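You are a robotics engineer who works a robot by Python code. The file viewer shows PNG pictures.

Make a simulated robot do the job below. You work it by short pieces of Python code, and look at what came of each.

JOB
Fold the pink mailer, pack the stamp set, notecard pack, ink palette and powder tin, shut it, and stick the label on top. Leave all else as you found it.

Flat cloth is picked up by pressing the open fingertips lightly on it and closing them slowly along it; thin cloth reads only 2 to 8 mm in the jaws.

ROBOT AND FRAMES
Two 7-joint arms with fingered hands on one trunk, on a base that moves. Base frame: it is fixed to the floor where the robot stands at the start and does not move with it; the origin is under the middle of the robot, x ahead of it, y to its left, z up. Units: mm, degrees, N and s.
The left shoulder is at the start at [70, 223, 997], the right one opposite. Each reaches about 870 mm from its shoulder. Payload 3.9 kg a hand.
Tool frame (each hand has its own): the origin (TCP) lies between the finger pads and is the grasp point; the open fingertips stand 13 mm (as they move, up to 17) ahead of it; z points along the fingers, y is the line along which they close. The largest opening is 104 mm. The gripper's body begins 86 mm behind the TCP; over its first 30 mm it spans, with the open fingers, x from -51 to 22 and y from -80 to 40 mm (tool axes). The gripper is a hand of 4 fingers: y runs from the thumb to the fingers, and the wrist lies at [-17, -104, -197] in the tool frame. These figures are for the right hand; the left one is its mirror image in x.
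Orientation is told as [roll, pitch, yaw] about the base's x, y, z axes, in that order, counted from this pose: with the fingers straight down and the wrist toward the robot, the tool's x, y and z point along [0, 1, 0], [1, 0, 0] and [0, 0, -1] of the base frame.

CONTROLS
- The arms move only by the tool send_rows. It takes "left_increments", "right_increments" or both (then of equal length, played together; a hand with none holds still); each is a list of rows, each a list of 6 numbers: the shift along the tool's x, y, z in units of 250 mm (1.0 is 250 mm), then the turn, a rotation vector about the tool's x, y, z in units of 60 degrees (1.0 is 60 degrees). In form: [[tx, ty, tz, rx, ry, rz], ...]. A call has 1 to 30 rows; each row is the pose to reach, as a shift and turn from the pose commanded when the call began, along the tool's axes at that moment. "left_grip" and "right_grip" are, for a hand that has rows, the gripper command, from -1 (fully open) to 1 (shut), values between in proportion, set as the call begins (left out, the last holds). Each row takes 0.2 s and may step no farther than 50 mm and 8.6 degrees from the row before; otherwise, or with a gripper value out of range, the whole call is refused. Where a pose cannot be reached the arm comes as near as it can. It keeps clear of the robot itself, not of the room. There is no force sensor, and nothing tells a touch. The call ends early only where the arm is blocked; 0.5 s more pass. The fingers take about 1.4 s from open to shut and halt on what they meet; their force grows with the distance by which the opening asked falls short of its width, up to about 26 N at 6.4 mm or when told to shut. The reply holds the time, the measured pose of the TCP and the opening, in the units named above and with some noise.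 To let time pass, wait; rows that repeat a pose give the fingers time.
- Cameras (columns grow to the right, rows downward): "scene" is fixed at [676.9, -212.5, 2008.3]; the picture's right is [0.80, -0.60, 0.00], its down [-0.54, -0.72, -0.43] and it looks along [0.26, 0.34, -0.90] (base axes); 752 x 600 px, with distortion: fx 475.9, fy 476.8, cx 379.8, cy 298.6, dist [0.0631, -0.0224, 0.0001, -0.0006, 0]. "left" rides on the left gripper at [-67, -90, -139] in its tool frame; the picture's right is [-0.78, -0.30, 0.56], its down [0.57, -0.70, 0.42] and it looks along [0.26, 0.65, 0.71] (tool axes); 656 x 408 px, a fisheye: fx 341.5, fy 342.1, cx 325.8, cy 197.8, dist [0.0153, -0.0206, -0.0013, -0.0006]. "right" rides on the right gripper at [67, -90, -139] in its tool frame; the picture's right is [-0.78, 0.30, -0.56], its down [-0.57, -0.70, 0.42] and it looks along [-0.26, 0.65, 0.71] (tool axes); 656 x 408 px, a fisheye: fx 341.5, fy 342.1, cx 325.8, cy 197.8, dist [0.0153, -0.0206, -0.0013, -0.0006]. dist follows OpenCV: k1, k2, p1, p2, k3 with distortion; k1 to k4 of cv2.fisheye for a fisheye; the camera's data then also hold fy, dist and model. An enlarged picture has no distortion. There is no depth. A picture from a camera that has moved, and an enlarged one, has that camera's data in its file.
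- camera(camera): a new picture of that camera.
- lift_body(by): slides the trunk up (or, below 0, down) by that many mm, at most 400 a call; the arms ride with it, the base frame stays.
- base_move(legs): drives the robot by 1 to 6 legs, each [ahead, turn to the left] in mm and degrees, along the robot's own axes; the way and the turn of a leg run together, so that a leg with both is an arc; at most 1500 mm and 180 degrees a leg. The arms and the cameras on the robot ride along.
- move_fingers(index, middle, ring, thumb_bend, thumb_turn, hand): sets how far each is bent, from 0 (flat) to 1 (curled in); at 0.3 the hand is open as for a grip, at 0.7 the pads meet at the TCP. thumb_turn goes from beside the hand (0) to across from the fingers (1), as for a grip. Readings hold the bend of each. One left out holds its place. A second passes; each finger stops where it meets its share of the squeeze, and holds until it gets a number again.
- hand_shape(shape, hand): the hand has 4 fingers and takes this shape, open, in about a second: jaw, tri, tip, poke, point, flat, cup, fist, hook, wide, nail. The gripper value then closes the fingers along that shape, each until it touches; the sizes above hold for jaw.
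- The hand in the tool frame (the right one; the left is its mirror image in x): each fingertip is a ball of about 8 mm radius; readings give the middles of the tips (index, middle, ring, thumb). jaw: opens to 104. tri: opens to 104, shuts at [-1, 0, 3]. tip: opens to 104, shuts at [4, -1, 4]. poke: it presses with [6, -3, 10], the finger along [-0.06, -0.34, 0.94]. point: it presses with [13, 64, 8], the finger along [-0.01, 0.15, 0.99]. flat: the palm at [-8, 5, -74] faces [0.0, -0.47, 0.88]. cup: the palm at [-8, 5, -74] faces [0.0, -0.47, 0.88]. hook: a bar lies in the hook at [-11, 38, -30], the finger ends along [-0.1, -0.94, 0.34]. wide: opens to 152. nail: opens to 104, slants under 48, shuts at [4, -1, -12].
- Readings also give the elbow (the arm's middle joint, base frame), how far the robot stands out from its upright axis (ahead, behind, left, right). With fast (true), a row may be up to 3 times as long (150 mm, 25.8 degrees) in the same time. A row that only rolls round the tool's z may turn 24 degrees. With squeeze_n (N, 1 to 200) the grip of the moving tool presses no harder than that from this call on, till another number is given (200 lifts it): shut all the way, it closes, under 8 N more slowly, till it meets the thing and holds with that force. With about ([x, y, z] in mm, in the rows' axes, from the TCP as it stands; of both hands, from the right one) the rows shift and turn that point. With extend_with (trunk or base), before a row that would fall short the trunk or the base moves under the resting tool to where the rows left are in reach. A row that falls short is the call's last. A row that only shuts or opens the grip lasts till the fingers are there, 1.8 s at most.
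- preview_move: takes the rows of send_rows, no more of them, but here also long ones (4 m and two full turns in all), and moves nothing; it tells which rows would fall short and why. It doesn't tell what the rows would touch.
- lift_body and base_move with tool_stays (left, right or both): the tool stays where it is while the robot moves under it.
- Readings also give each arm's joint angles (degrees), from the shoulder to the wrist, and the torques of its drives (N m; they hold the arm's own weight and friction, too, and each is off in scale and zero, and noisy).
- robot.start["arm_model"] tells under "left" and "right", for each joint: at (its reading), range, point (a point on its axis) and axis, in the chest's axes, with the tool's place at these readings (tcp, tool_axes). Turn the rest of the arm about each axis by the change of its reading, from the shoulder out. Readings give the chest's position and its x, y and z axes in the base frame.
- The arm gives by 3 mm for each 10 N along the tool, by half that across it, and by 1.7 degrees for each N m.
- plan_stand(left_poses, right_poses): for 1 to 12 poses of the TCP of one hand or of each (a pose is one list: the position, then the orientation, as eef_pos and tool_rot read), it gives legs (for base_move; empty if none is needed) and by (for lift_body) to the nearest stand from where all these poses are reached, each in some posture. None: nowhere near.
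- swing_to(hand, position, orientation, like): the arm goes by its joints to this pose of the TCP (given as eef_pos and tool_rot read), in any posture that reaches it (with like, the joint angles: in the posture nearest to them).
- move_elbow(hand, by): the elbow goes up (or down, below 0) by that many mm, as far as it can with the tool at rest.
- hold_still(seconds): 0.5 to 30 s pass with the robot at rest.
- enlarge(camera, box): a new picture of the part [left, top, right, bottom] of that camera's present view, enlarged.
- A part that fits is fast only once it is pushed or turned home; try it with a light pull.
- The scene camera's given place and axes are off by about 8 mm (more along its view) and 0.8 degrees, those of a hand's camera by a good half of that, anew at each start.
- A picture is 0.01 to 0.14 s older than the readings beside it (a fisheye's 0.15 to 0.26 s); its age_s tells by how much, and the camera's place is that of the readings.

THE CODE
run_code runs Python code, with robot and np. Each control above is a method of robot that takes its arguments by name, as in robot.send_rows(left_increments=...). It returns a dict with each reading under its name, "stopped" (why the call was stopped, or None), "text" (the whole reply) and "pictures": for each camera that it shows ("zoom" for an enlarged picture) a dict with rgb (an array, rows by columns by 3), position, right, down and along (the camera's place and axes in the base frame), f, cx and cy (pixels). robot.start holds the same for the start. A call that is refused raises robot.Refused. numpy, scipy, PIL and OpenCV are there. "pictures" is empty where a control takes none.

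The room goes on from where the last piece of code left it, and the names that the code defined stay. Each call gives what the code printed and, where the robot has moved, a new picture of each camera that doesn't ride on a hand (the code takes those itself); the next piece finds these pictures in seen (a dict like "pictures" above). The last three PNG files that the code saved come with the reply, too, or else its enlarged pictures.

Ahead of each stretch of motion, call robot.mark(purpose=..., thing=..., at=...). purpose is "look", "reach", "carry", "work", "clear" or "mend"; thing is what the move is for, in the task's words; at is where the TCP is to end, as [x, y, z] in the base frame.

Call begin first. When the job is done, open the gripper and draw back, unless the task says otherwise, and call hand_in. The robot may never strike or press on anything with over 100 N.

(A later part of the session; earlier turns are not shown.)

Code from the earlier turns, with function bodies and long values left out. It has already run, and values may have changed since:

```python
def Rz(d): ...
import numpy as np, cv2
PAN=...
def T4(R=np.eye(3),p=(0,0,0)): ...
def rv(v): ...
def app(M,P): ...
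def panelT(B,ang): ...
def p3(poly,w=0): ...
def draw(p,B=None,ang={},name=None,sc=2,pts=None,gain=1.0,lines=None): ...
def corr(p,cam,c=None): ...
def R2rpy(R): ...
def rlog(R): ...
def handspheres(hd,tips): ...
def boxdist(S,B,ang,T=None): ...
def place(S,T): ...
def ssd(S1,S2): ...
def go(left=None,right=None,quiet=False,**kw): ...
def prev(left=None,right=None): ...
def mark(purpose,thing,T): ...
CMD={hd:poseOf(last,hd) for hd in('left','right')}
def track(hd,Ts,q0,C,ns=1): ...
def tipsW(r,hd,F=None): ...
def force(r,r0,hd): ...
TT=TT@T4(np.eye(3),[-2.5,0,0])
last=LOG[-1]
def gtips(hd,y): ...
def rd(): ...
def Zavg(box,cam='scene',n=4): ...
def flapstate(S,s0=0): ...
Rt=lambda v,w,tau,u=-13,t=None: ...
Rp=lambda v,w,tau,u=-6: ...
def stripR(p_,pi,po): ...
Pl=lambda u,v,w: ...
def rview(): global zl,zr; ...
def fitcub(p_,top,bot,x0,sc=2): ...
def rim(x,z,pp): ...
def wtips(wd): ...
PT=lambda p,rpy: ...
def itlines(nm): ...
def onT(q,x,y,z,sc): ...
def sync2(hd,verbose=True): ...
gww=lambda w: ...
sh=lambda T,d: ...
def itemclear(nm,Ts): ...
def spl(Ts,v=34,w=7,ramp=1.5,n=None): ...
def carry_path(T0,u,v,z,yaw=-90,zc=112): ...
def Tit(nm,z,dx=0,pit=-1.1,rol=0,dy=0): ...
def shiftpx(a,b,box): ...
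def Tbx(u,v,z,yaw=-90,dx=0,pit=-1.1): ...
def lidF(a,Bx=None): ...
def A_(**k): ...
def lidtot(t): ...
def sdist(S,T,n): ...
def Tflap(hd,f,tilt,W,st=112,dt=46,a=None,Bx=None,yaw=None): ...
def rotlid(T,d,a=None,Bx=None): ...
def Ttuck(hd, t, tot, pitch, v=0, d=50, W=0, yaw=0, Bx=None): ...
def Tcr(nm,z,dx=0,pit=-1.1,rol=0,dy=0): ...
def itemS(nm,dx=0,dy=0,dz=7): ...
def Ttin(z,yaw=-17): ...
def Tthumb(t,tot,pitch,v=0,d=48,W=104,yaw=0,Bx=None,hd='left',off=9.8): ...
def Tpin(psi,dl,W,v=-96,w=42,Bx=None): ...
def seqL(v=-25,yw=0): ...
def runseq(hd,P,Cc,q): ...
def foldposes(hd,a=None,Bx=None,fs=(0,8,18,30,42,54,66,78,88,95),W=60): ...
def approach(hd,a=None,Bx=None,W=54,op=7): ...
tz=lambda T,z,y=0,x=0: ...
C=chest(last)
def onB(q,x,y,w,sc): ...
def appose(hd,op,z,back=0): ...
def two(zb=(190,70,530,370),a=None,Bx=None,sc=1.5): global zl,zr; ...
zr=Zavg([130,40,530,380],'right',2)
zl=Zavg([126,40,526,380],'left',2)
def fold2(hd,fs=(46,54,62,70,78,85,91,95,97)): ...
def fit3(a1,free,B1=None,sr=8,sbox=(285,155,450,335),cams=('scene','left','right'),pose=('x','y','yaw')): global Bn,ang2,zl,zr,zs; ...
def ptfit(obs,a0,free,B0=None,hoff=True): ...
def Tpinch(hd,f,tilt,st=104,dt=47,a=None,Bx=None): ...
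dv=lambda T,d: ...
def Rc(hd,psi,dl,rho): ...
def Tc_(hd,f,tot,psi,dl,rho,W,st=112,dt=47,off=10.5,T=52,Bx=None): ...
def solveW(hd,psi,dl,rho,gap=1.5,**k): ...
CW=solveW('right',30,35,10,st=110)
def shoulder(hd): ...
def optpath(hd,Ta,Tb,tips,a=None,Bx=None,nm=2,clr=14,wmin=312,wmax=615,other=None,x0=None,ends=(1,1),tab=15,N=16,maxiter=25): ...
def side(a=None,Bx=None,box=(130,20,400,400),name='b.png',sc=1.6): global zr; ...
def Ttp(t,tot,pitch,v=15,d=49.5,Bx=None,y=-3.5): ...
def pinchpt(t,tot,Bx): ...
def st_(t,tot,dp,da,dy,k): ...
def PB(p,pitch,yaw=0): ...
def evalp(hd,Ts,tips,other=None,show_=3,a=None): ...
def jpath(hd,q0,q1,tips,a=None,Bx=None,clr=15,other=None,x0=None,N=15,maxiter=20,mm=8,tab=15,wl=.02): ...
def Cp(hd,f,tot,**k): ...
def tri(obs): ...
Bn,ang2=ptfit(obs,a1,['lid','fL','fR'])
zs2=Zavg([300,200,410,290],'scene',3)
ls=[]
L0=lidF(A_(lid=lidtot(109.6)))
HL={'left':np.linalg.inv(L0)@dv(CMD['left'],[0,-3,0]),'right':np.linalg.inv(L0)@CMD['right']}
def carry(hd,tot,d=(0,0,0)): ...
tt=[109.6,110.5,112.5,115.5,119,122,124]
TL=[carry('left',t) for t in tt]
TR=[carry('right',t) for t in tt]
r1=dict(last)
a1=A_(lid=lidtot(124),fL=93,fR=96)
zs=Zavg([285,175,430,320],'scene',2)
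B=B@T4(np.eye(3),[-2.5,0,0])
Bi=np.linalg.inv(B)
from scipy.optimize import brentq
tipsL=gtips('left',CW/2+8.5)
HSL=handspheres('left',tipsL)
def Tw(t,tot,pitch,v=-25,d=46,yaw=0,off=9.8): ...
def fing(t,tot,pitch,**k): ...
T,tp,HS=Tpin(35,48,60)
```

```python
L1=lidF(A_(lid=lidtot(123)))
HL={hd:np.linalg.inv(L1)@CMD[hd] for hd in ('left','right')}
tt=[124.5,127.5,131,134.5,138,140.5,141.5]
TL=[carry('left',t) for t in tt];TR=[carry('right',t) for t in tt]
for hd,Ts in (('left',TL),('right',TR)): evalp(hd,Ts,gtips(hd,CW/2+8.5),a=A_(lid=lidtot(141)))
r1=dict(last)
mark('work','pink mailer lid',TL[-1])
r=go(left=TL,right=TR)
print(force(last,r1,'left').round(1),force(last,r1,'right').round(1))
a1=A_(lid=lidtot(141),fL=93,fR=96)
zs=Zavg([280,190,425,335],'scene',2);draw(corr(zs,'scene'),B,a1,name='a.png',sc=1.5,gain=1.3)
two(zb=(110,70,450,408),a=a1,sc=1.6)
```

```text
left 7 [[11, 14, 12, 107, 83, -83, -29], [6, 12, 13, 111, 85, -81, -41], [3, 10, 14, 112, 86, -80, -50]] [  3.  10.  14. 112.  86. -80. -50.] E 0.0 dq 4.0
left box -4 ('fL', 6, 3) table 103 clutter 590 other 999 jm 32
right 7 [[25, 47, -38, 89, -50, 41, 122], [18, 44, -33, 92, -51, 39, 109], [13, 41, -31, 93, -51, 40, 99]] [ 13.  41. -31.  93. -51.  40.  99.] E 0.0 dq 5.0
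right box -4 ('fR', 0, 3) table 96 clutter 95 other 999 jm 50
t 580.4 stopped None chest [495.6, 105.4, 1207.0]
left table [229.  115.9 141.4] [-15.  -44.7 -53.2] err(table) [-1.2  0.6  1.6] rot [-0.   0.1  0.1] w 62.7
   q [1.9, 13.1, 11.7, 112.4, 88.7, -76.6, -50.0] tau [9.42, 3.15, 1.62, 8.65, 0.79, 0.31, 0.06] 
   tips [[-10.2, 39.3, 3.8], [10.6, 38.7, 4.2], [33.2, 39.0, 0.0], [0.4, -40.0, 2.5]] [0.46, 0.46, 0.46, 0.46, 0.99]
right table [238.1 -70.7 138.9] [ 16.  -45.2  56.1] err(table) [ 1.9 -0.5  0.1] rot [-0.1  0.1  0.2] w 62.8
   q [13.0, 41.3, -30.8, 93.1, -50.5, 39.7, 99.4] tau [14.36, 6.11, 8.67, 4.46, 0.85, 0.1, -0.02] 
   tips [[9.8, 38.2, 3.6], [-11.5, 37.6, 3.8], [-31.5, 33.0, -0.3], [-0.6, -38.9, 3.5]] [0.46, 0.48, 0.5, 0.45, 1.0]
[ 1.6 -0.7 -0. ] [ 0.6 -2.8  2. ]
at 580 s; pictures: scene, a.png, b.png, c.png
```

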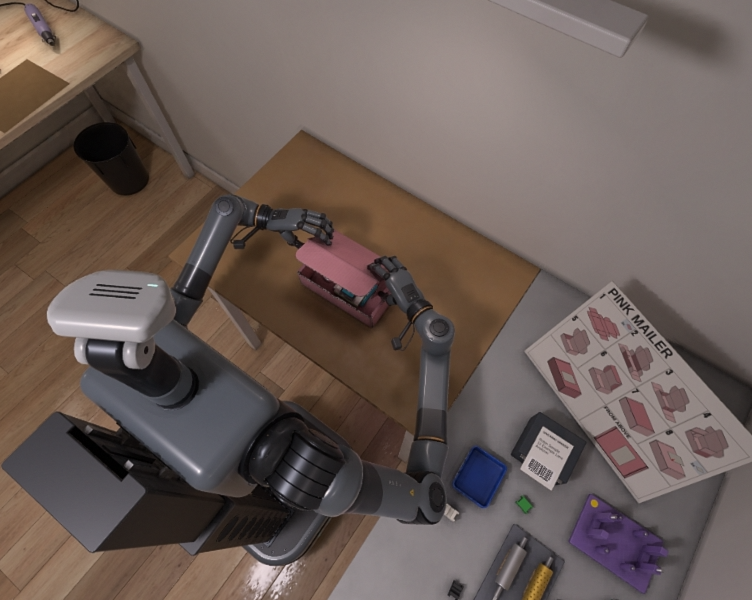

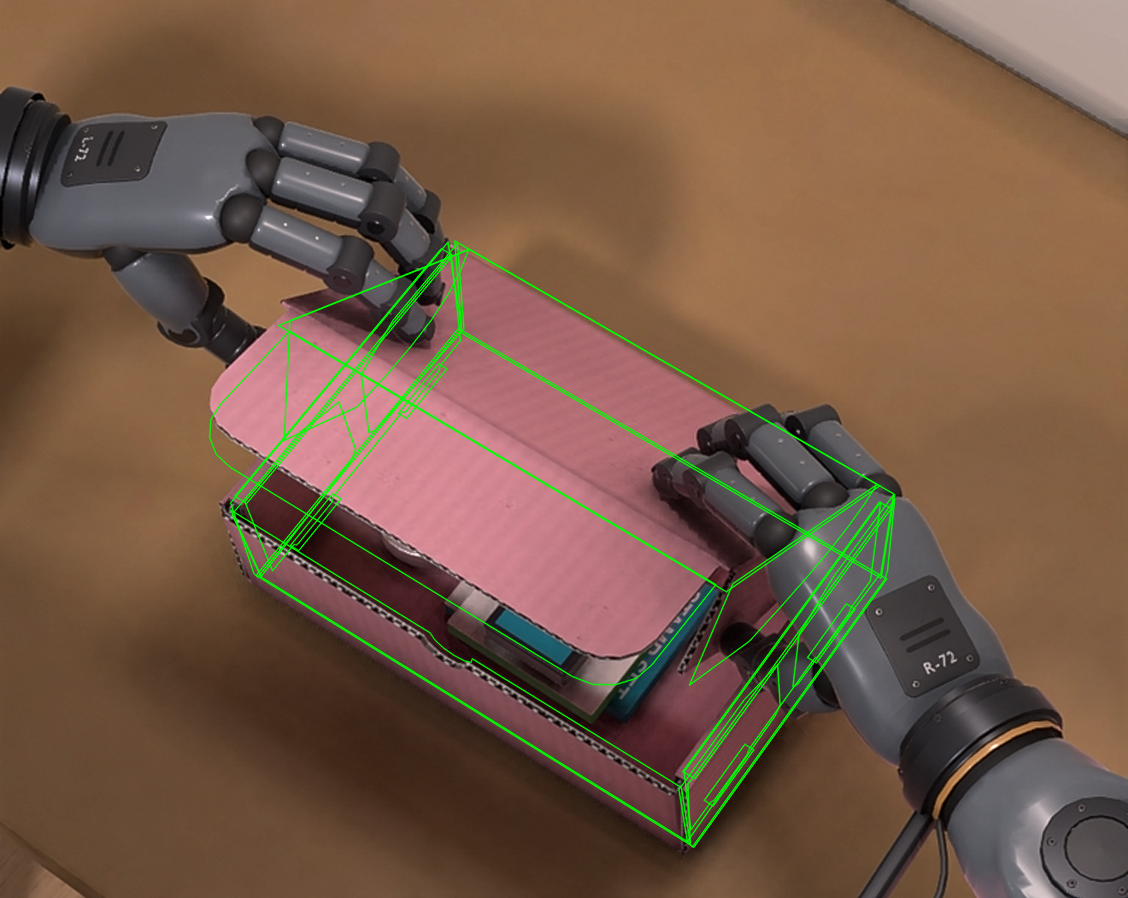

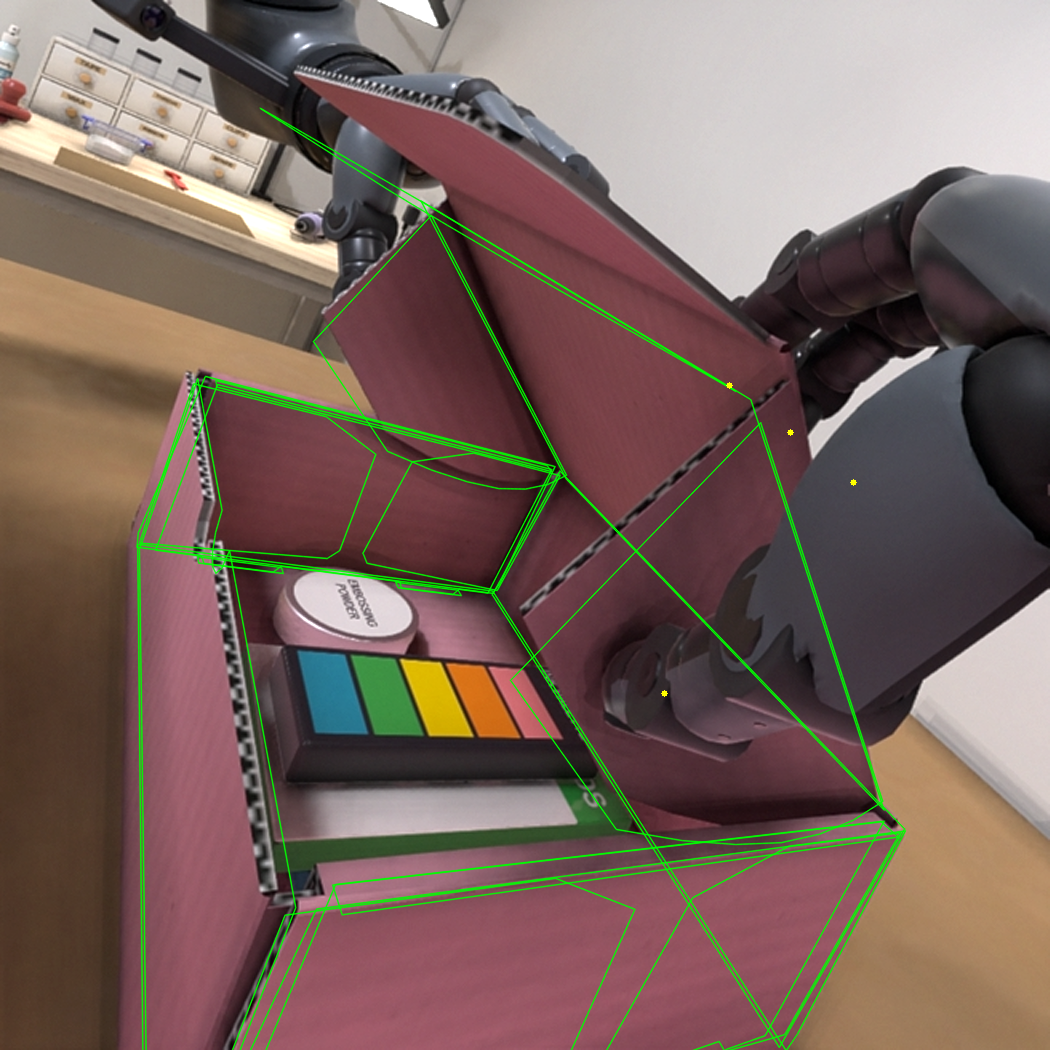

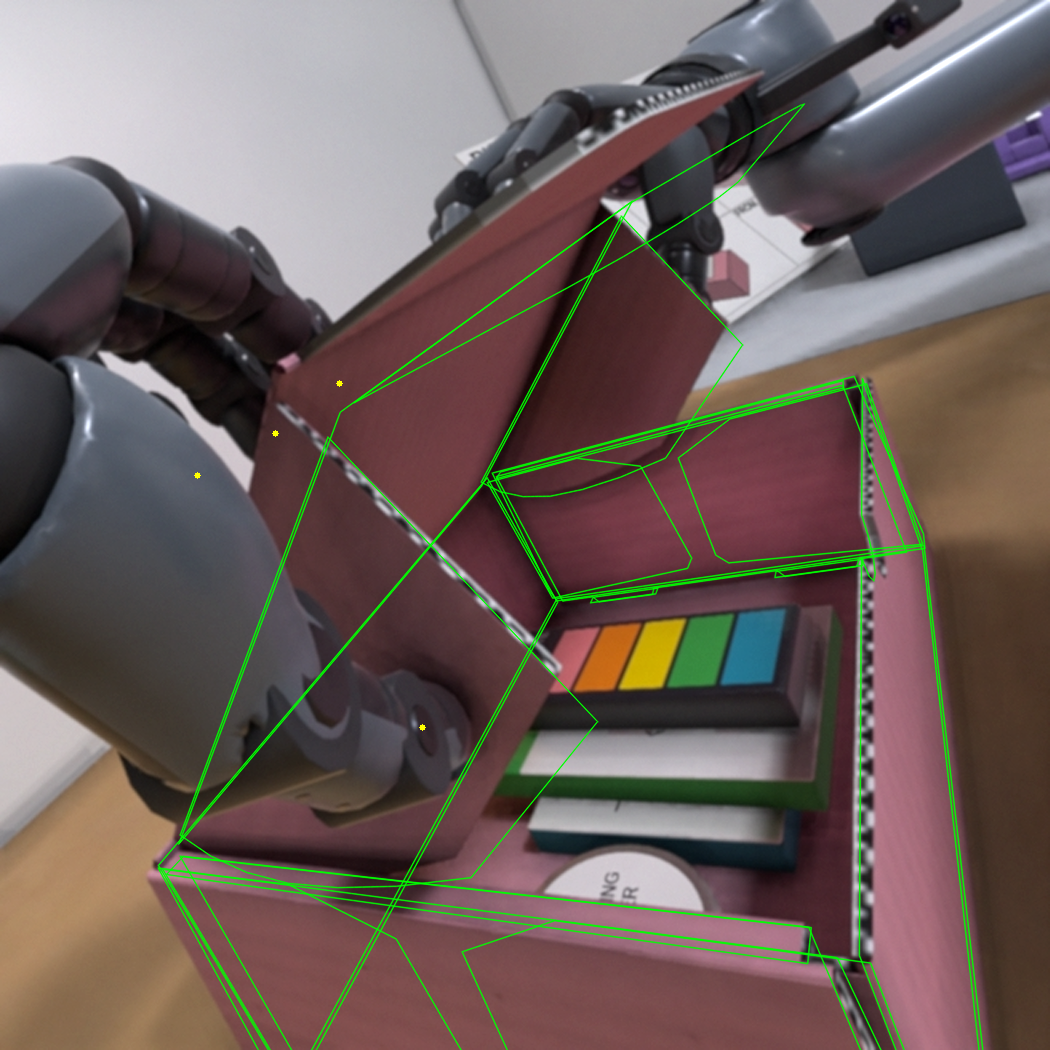

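```python
obs=[(zs,'scene',1.5,[('lid',(304.7,109.7),(283,303)),('lid',(304.7,-109.7),(731,569)),('F',(-151,117.5),(223,512)),('F',(-151,-117.5),(678,792)),('F',(-78.5,-117.5),(685,851)),('fR',(276,-172.7),(681,674)),('T',(371,82.5),(217,425)),('T',(371,-82.5),(580,655))]),
(zr,'right',1.6,[('fR',(276,-172.7),(523,615)),('fR',(298,-109.7),(788,380)),('lid',(304.7,-109.7),(785,347)),('fL',(276,172.7),(325,315)),('F',(-151,117.5),(190,375)),('F',(-151,-117.5),(266,893))]),
(zl,'left',1.6,[('fL',(276,172.7),(560,670)),('fL',(298,109.7),(280,404)),('lid',(304.7,109.7),(285,366)),('fR',(276,-172.7),(722,322)),('F',(-151,-117.5),(868,380)),('F',(-151,117.5),(866,958))])]
Bn,ang2=ptfit(obs,a1,['lid','fL','fR','T','F','B'])
print(ang2['B']+ang2['lid'])
L=np.linalg.inv(lidF(ang2,Bn))
for hd in ('left','right'): print(hd,app(L,tipsW(last,hd)).round(1).tolist())
for nm,z,c in [('a.png',zs,'scene'),('b.png',zr,'right'),('c.png',zl,'left')]:
    draw(corr(z,c),Bn,ang2,name=nm,sc=1.5,gain=1.4)
```

```text
(array([242.4,  23.2,   1.7]), array([0. , 0. , 2.1])) {'lid': 51.2, 'fL': 94.1, 'fR': 100.1, 'T': 31.9, 'F': 87.0, 'B': 85.7} res [0.1, -0.9, 0.1, -0.4, 0.7, -0.7, -0.7, -0.7, -0.5, -1.1, -0.2, -1.8, 3.1, 1.3, -0.7, -2.3, 0.3, -0.5, 0.4, 1.4, -0.1, 2.2, -0.5, -0.1, 0.3, -1.4, 1.9, 0.4, 0.5, -0.1, -0.4, 0.1, 0.0, 1.4, 2.7, -1.5, 1.3, -3.9, 0.2, 0.4]
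136.8519617161232
left [[10.2, 63.4, 128.2], [19.5, 71.8, 111.6], [32.2, 83.7, 96.5], [-46.9, 114.9, 106.0]]
right [[9.9, -65.3, 124.3], [19.4, -74.1, 107.4], [26.6, -87.7, 93.3], [-46.8, -113.5, 102.0]]
at 580 s; pictures: a.png, b.png, c.png
```

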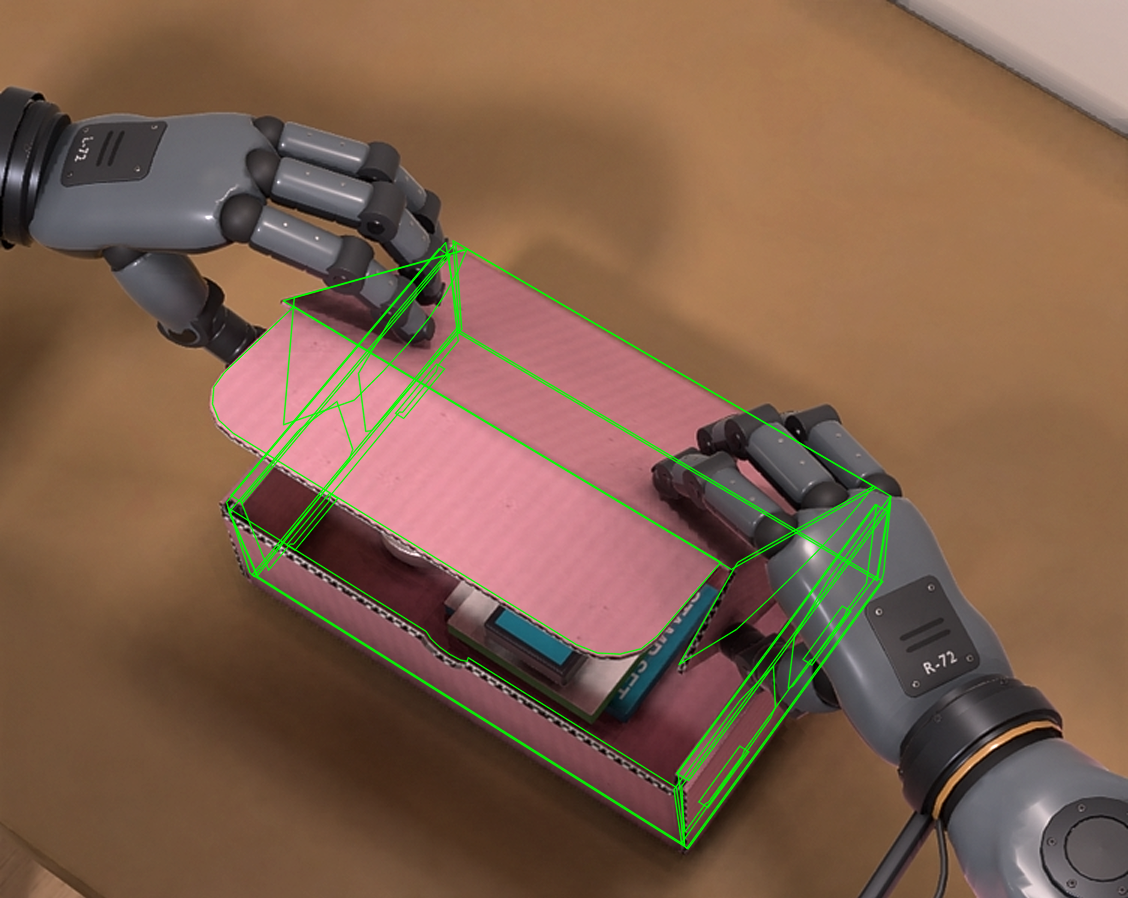

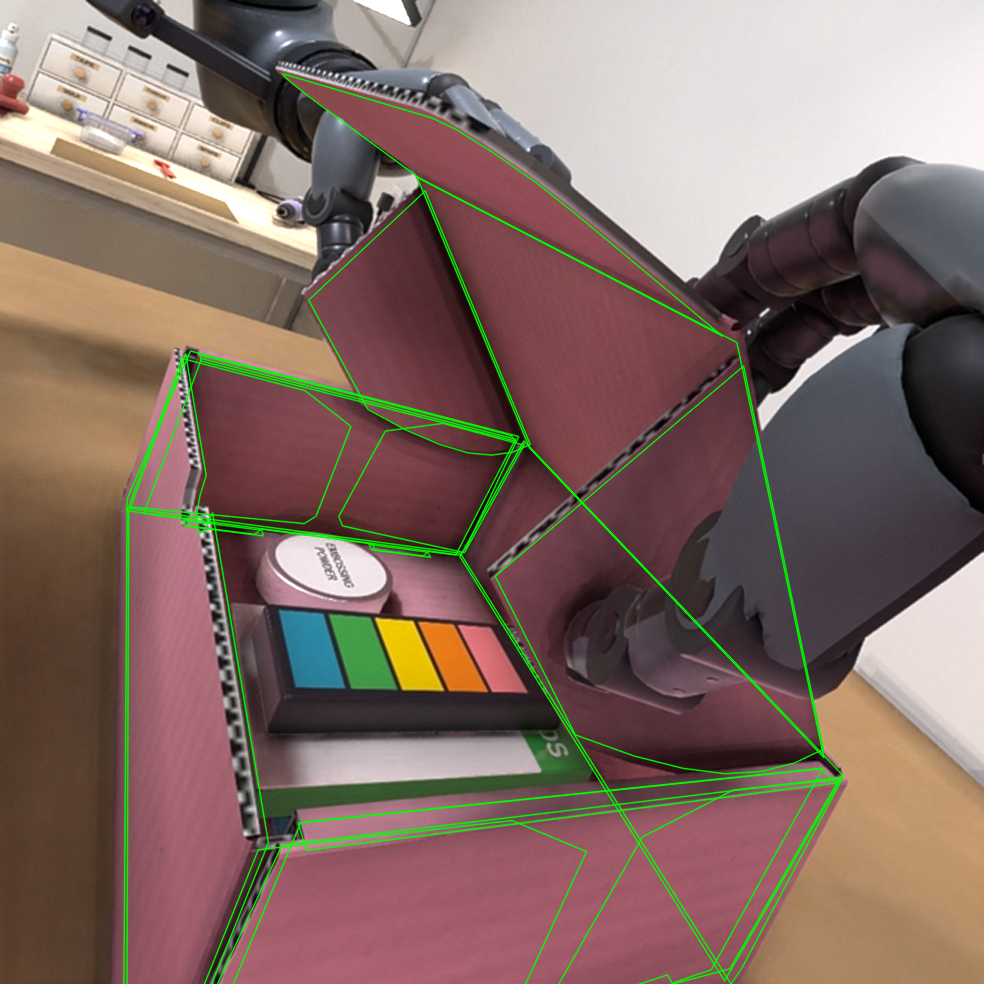

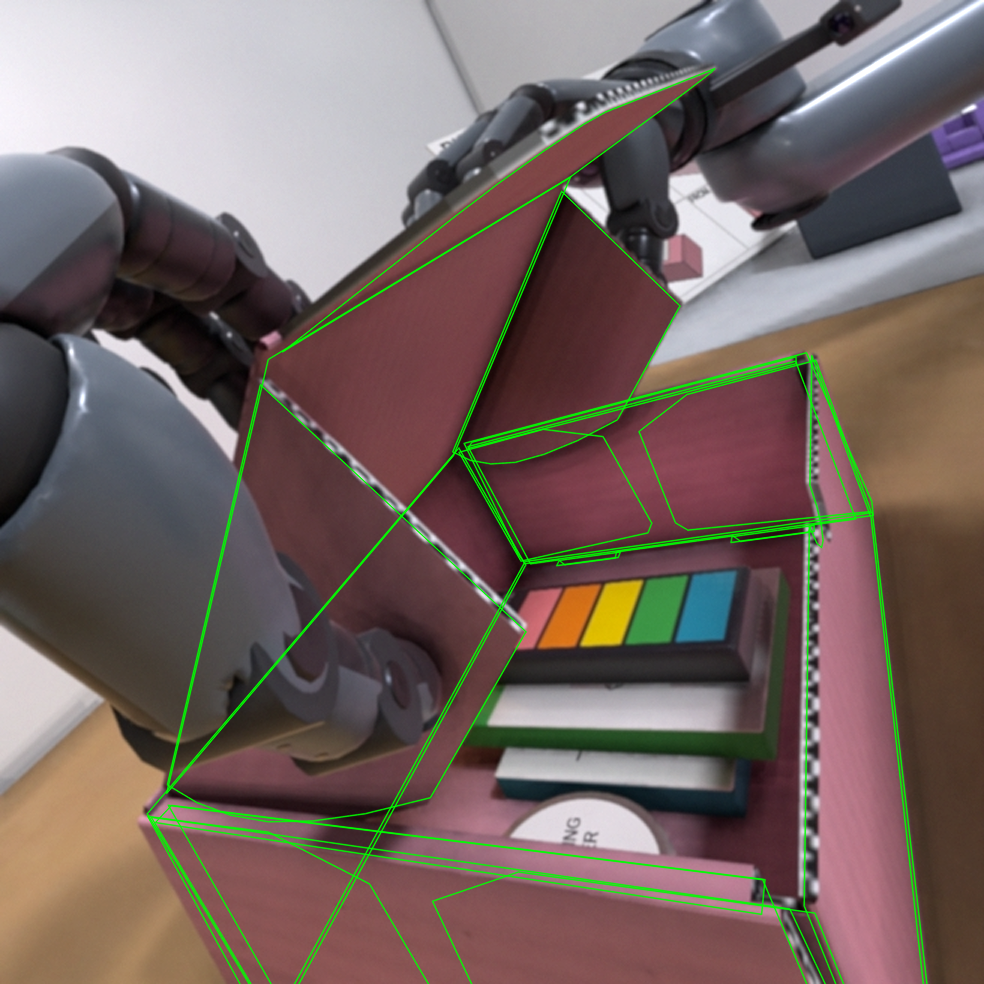

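```python
B=Bn;Bi=np.linalg.inv(B);ang=dict(ang2);ang['fL']=ang['fR']=91
L1=lidF(A_(lid=lidtot(136.9)))
def easeT(hd,al,tot,d=(0,0,0)):
    sg=1 if hd=='left' else -1
    M=np.linalg.inv(L1)@CMD[hd];p=app(M,np.array(last[hd+'_fingertips'][0]))
    M=T4(np.eye(3),p+np.array(d,float))@T4(Rz(-sg*al),[0,0,0])@T4(np.eye(3),-p)@M
    return lidF(A_(lid=lidtot(tot)))@M
for hd in ('left','right'):
    print(hd,app(np.linalg.inv(lidF(A_(lid=lidtot(140))))@easeT(hd,10,140),np.array(last[hd+'_fingertips'])).round(1).tolist())
V0=-30
RH=easeT('right',10,140)
Rsph=place(handspheres('right',gtips('right',CW/2+8.5)),RH)
def blend(A,Bb,f,thumb):
    R=rv(rlog(Bb[:3,:3]@A[:3,:3].T)*f)@A[:3,:3];return T4(R,app(B,thumb)-R@tipsL[3])
E1=easeT('left',10,140);Hh=Tw(20,140,90,v=V0)[0]
print(app(Bi@E1,tipsL[3]).round(),app(Bi@Hh,tipsL[3]).round())
Wp=[E1,blend(E1,Hh,.08,[-27,137,135]),blend(E1,Hh,.3,[-42,138,180]),blend(E1,Hh,.55,[-60,100,212]),blend(E1,Hh,.85,[-72,20,216]),Hh]
TL=[easeT('left',2.5,137.5),easeT('left',6.5,139)]+[E1]+spl(Wp,v=30,w=7,ramp=1.5)
TR=[easeT('right',2.5,137.5),easeT('right',6.5,139),RH]
a140=A_(lid=lidtot(140))
evalp('left',TL[3:],tipsL,other=Rsph,a=a140);evalp('right',TR,gtips('right',CW/2+8.5),a=a140)
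FOLD=[(32,140,90),(45,141,90),(56,143,90),(65,144,86),(75,146,80.5),(85,148,75.5),(95,150,72),(102,152,70),(102,159,63)]
Ts=[Tw(*x,v=V0)[0] for x in FOLD]
Q,E=track('left',TL+Ts,last['left_joint angles'],C);print(Q[len(TL)-1:].round().tolist(),E.max())
print([round(ssd(place(HSL,T),Rsph),1) for T in TL[-4:]+Ts[:4]])
```

```text
left [[10.0, 62.9, 126.2], [20.6, 69.5, 109.6], [35.1, 79.0, 94.5], [-37.4, 123.5, 104.2]]
right [[8.6, -64.6, 125.6], [19.4, -71.6, 108.7], [29.0, -83.8, 94.6], [-38.7, -122.2, 103.3]]
[-20. 124. 111.] [-74. -30. 195.]
left 13 [[5, 18, 10, 113, 87, -81, -50], [2, 21, 7, 130, 67, -76, -21], [7, 22, -7, 139, 37, -83, 10], [19, 19, -28, 135, 11, -99, 35], [29, 12, -41, 122, 0, -111, 51]] [  29.   12.  -41.  122.    0. -111.   51.] E 0.0 dq 11.0
left box 7 ('lid', 0, 0) table 113 clutter 480 other 16 jm 4
right 3 [[14, 42, -32, 93, -51, 41, 100]] [ 19.  45. -34.  91. -54.  45. 100.] E 0.0 dq 2.0
right box -1 ('fR', 0, 3) table 102 clutter 101 other 999 jm 51
[[29.0, 12.0, -41.0, 122.0, 0.0, -111.0, 51.0], [28.0, 13.0, -42.0, 123.0, -1.0, -110.0, 52.0], [26.0, 14.0, -43.0, 123.0, -2.0, -108.0, 53.0], [24.0, 14.0, -44.0, 123.0, -3.0, -106.0, 53.0], [22.0, 17.0, -47.0, 124.0, -7.0, -102.0, 55.0], [19.0, 19.0, -51.0, 125.0, -13.0, -96.0, 58.0], [17.0, 22.0, -54.0, 124.0, -19.0, -91.0, 61.0], [16.0, 24.0, -55.0, 123.0, -23.0, -87.0, 64.0], [15.0, 24.0, -56.0, 122.0, -26.0, -84.0, 66.0], [12.0, 27.0, -60.0, 119.0, -37.0, -78.0, 73.0]] 0.0015054651242484359
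[np.float64(71.0), np.float64(50.9), np.float64(24.9), np.float64(16.1), np.float64(14.4), np.float64(9.9), np.float64(7.0), np.float64(6.2)]
at 580 s; pictures: none, as the robot has not moved
```

```python
V0=-26
Hh=Tw(21,140,85,v=V0,d=54)[0]
Wp=[E1,blend(E1,Hh,.08,[-27,137,135]),blend(E1,Hh,.3,[-42,138,180]),blend(E1,Hh,.55,[-62,100,212]),blend(E1,Hh,.85,[-78,22,216]),Hh]
TL=[easeT('left',2.5,137.5),easeT('left',6.5,139)]+[E1]+spl(Wp,v=30,w=7,ramp=1.5)
TR=[easeT('right',2.5,137.5),easeT('right',6.5,139)]+[RH]*(len(TL)-2)
evalp('left',TL[3:],tipsL,other=Rsph,a=a140)
prev(left=TL,right=TR)
r1=dict(last)
mark('reach','pink mailer tuck flap',TL[-1])
r=go(left=TL,right=TR)
print(force(last,r1,'left').round(1),force(last,r1,'right').round(1))
a1=A_(lid=lidtot(140))
zs=Zavg([280,190,425,335],'scene',2);draw(corr(zs,'scene'),B,a1,name='a.png',sc=1.5,gain=1.3)
two(zb=(110,70,450,408),a=a1,sc=1.6)
```

```text
left 13 [[5, 18, 10, 113, 87, -81, -51], [2, 21, 8, 130, 67, -76, -23], [5, 21, -7, 141, 35, -81, 7], [15, 16, -28, 138, 4, -96, 32], [24, 9, -42, 125, -10, -108, 47]] [  24.    9.  -42.  125.  -10. -108.   47.] E 0.0 dq 12.0
left box 7 ('lid', 0, 0) table 112 clutter 472 other 24 jm 3
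every row is in reach
t 584.2 stopped None chest [496.3, 105.2, 1204.9]
left table [202.1  -4.3 204.5] [ 0.1 -5.3  2.4] err(table) [0.9 0.1 0.4] rot [-0.3  0.1 -0.3] w 62.2
   q [26.3, 12.9, -43.1, 126.0, -6.4, -108.7, 51.0] tau [11.33, -2.26, 3.59, 5.72, -1.07, 0.51, 0.04] 
   tips [[-10.2, 39.3, 3.8], [10.6, 38.7, 4.2], [33.2, 39.0, 0.0], [0.4, -40.0, 2.5]] [0.46, 0.46, 0.46, 0.46, 0.99]
right table [237.4 -73.3 136.8] [  7.2 -40.   68.8] err(table) [ 1.   0.7 -0.9] rot [0.1 0.1 0.1] w 60.3
   q [19.1, 45.2, -33.9, 91.2, -53.3, 44.7, 99.6] tau [14.08, 8.46, 9.4, 3.54, 0.67, 0.13, 0.02] 
   tips [[9.9, 38.7, 3.4], [-10.7, 39.5, 4.8], [-33.2, 39.1, 1.0], [0.0, -39.3, 3.1]] [0.46, 0.46, 0.46, 0.47, 1.0]
[-7.1 -3.6 -1.2] [1.  4.7 0. ]
at 584 s; pictures: scene, a.png, b.png, c.png
```

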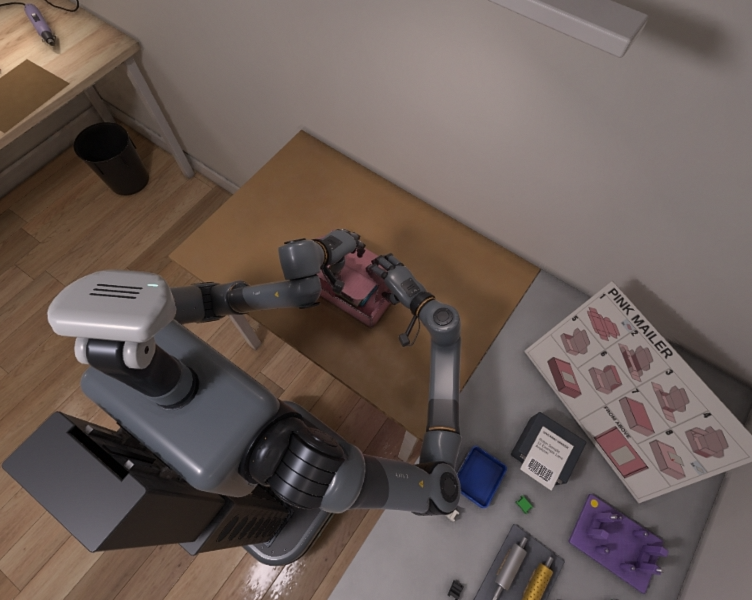

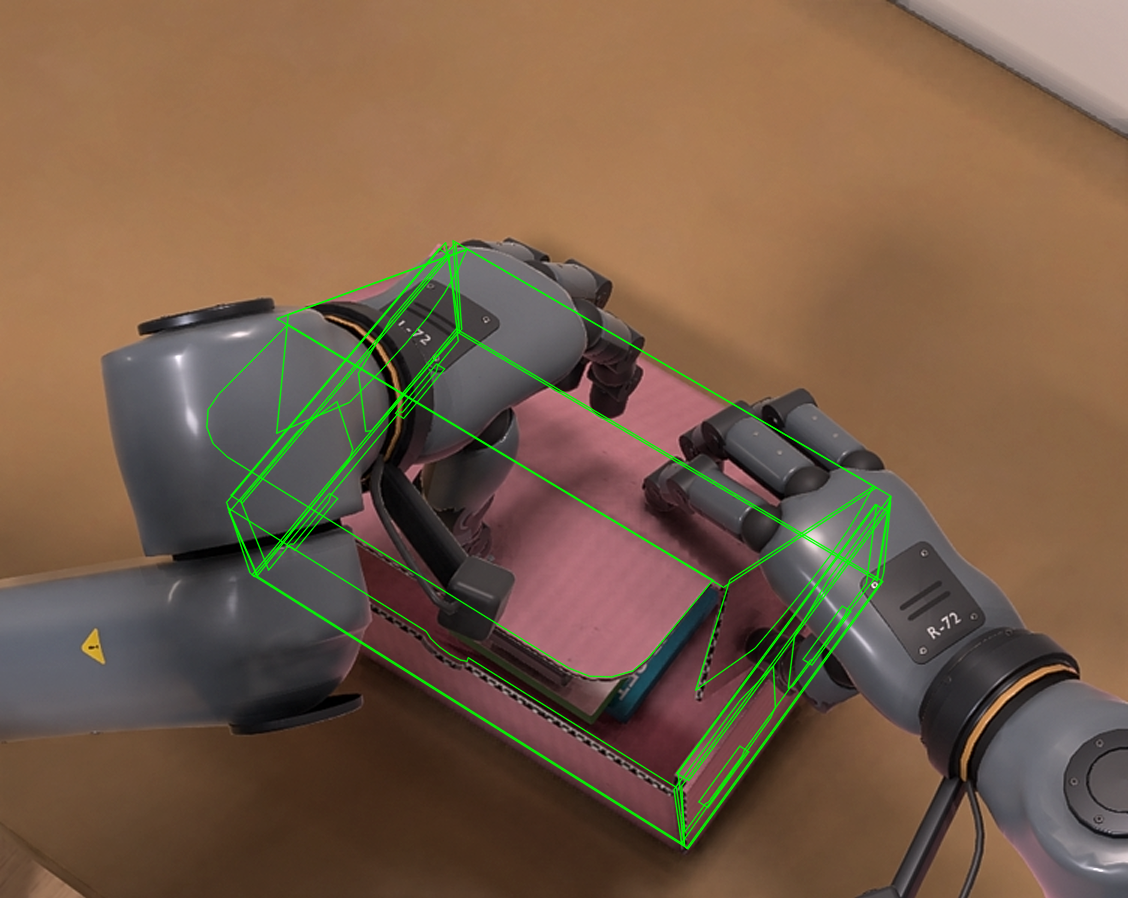

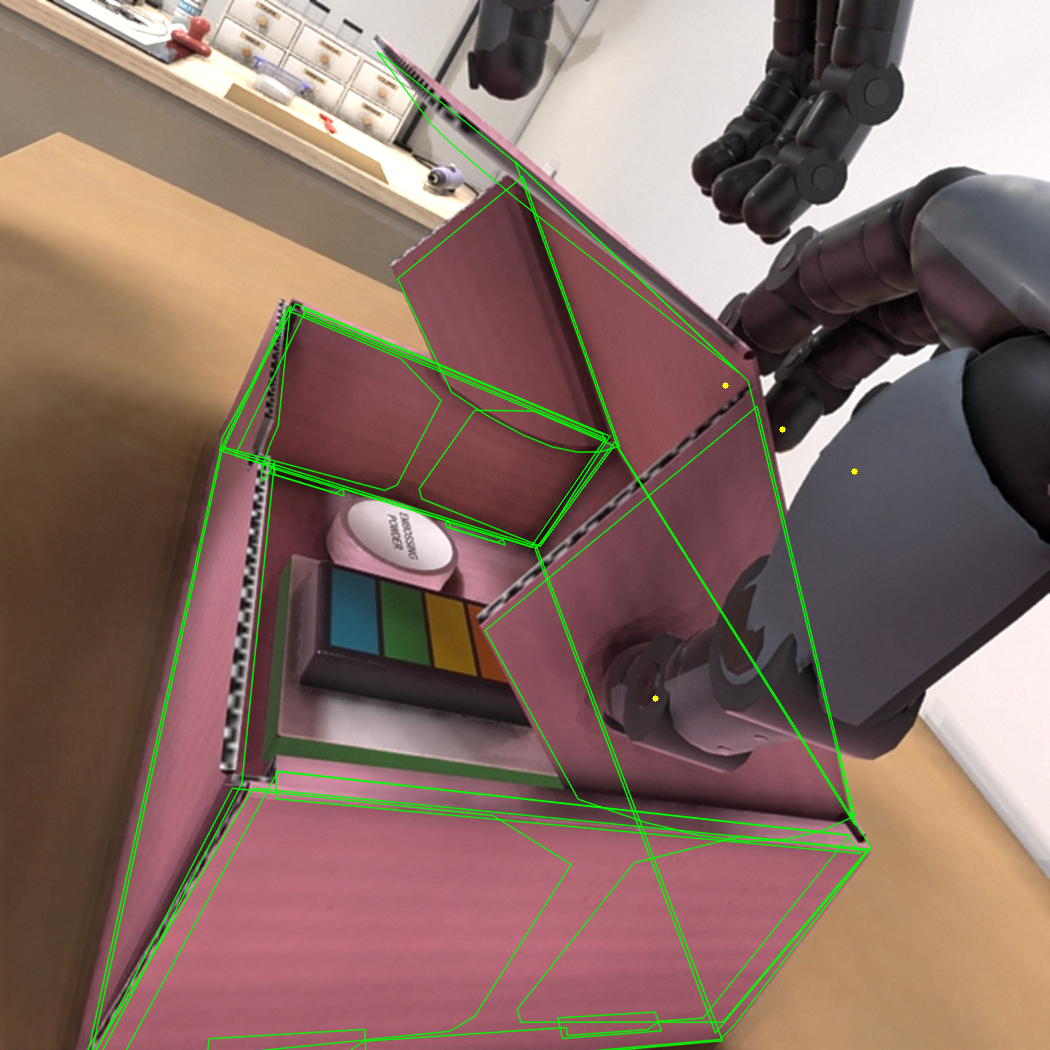

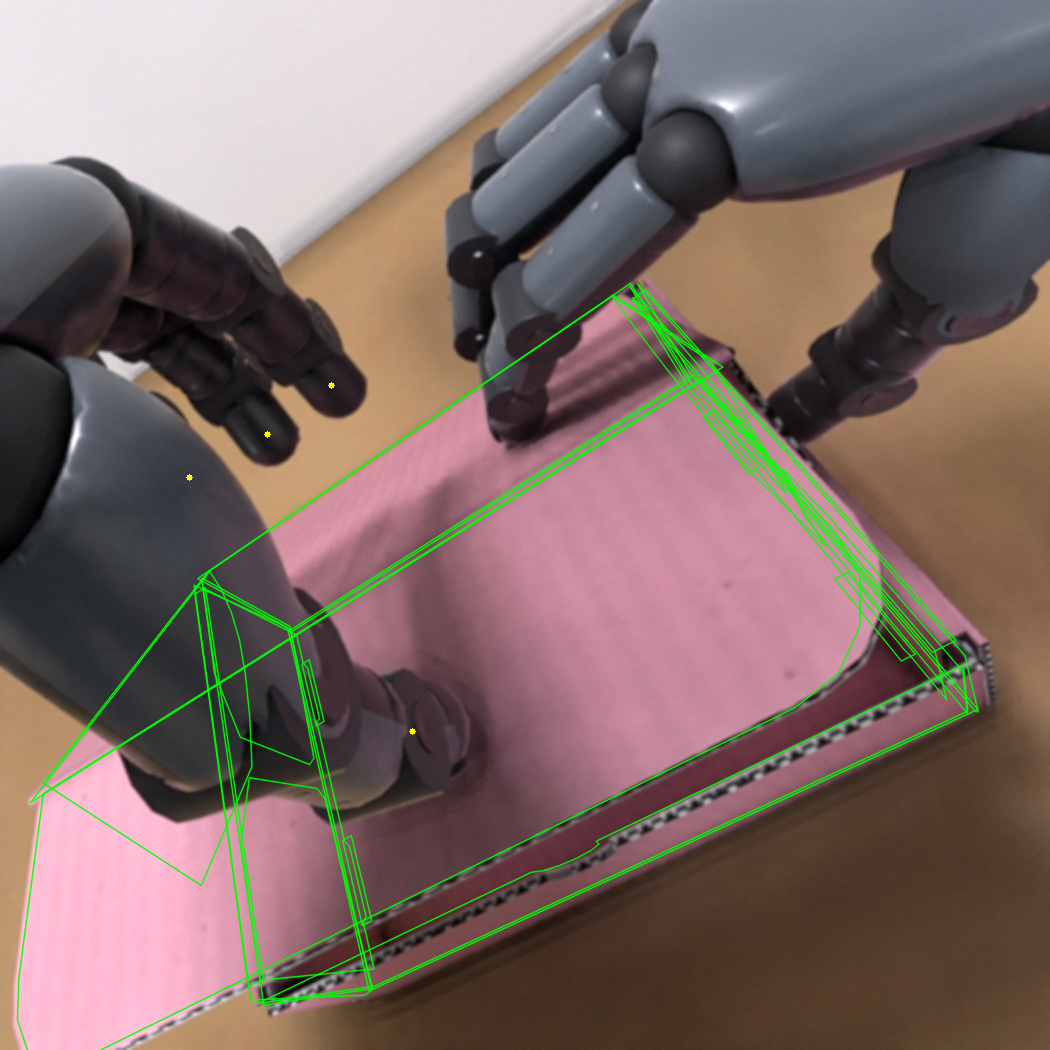

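```python
F1=[(25,140,85,54),(31,140,85,54),(38,140.3,85,53),(45,141,85,52),(52,142,85,51),(57,143,85,50.5),(59,143.5,85,50)]
TL=[Tw(t,tot,p,v=V0,d=d)[0] for t,tot,p,d in F1]
print([round(ssd(place(HSL,T),Rsph),1) for T in TL])
r1=dict(last)
mark('work','pink mailer tuck flap',TL[-1])
r=go(left=TL)
print(force(last,r1,'left').round(1),force(last,r1,'right').round(1))
a1=A_(lid=lidtot(143.5),T=59)
zs=Zavg([280,190,425,335],'scene',2);draw(corr(zs,'scene'),B,a1,name='a.png',sc=1.5,gain=1.3)
two(zb=(110,40,450,378),a=a1,sc=1.6)
```

```text
[np.float64(22.2), np.float64(19.6), np.float64(17.2), np.float64(14.8), np.float64(12.4), np.float64(11.2), np.float64(10.9)]
t 586.0 stopped None chest [496.1, 104.7, 1205.0]
left table [191.9  -4.3 162.5] [-0.1 -5.1  2.2] err(table) [-1.4  0.3  2.7] rot [-0.1 -0.1 -0.1] w 64.0
   q [20.3, 15.3, -46.6, 125.7, -9.5, -102.8, 53.1] tau [9.27, -1.56, 4.21, 6.49, -1.11, 0.38, 0.01] 
   tips [[-10.2, 39.3, 3.8], [10.6, 38.7, 4.2], [33.2, 39.0, 0.0], [-0.3, -42.2, 2.6]] [0.46, 0.46, 0.46, 0.45, 1.0]
[ 0.8 -0.9 -0.8] [-1.2 -0.9 -2.5]
at 586 s; pictures: scene, a.png, b.png, c.png
```

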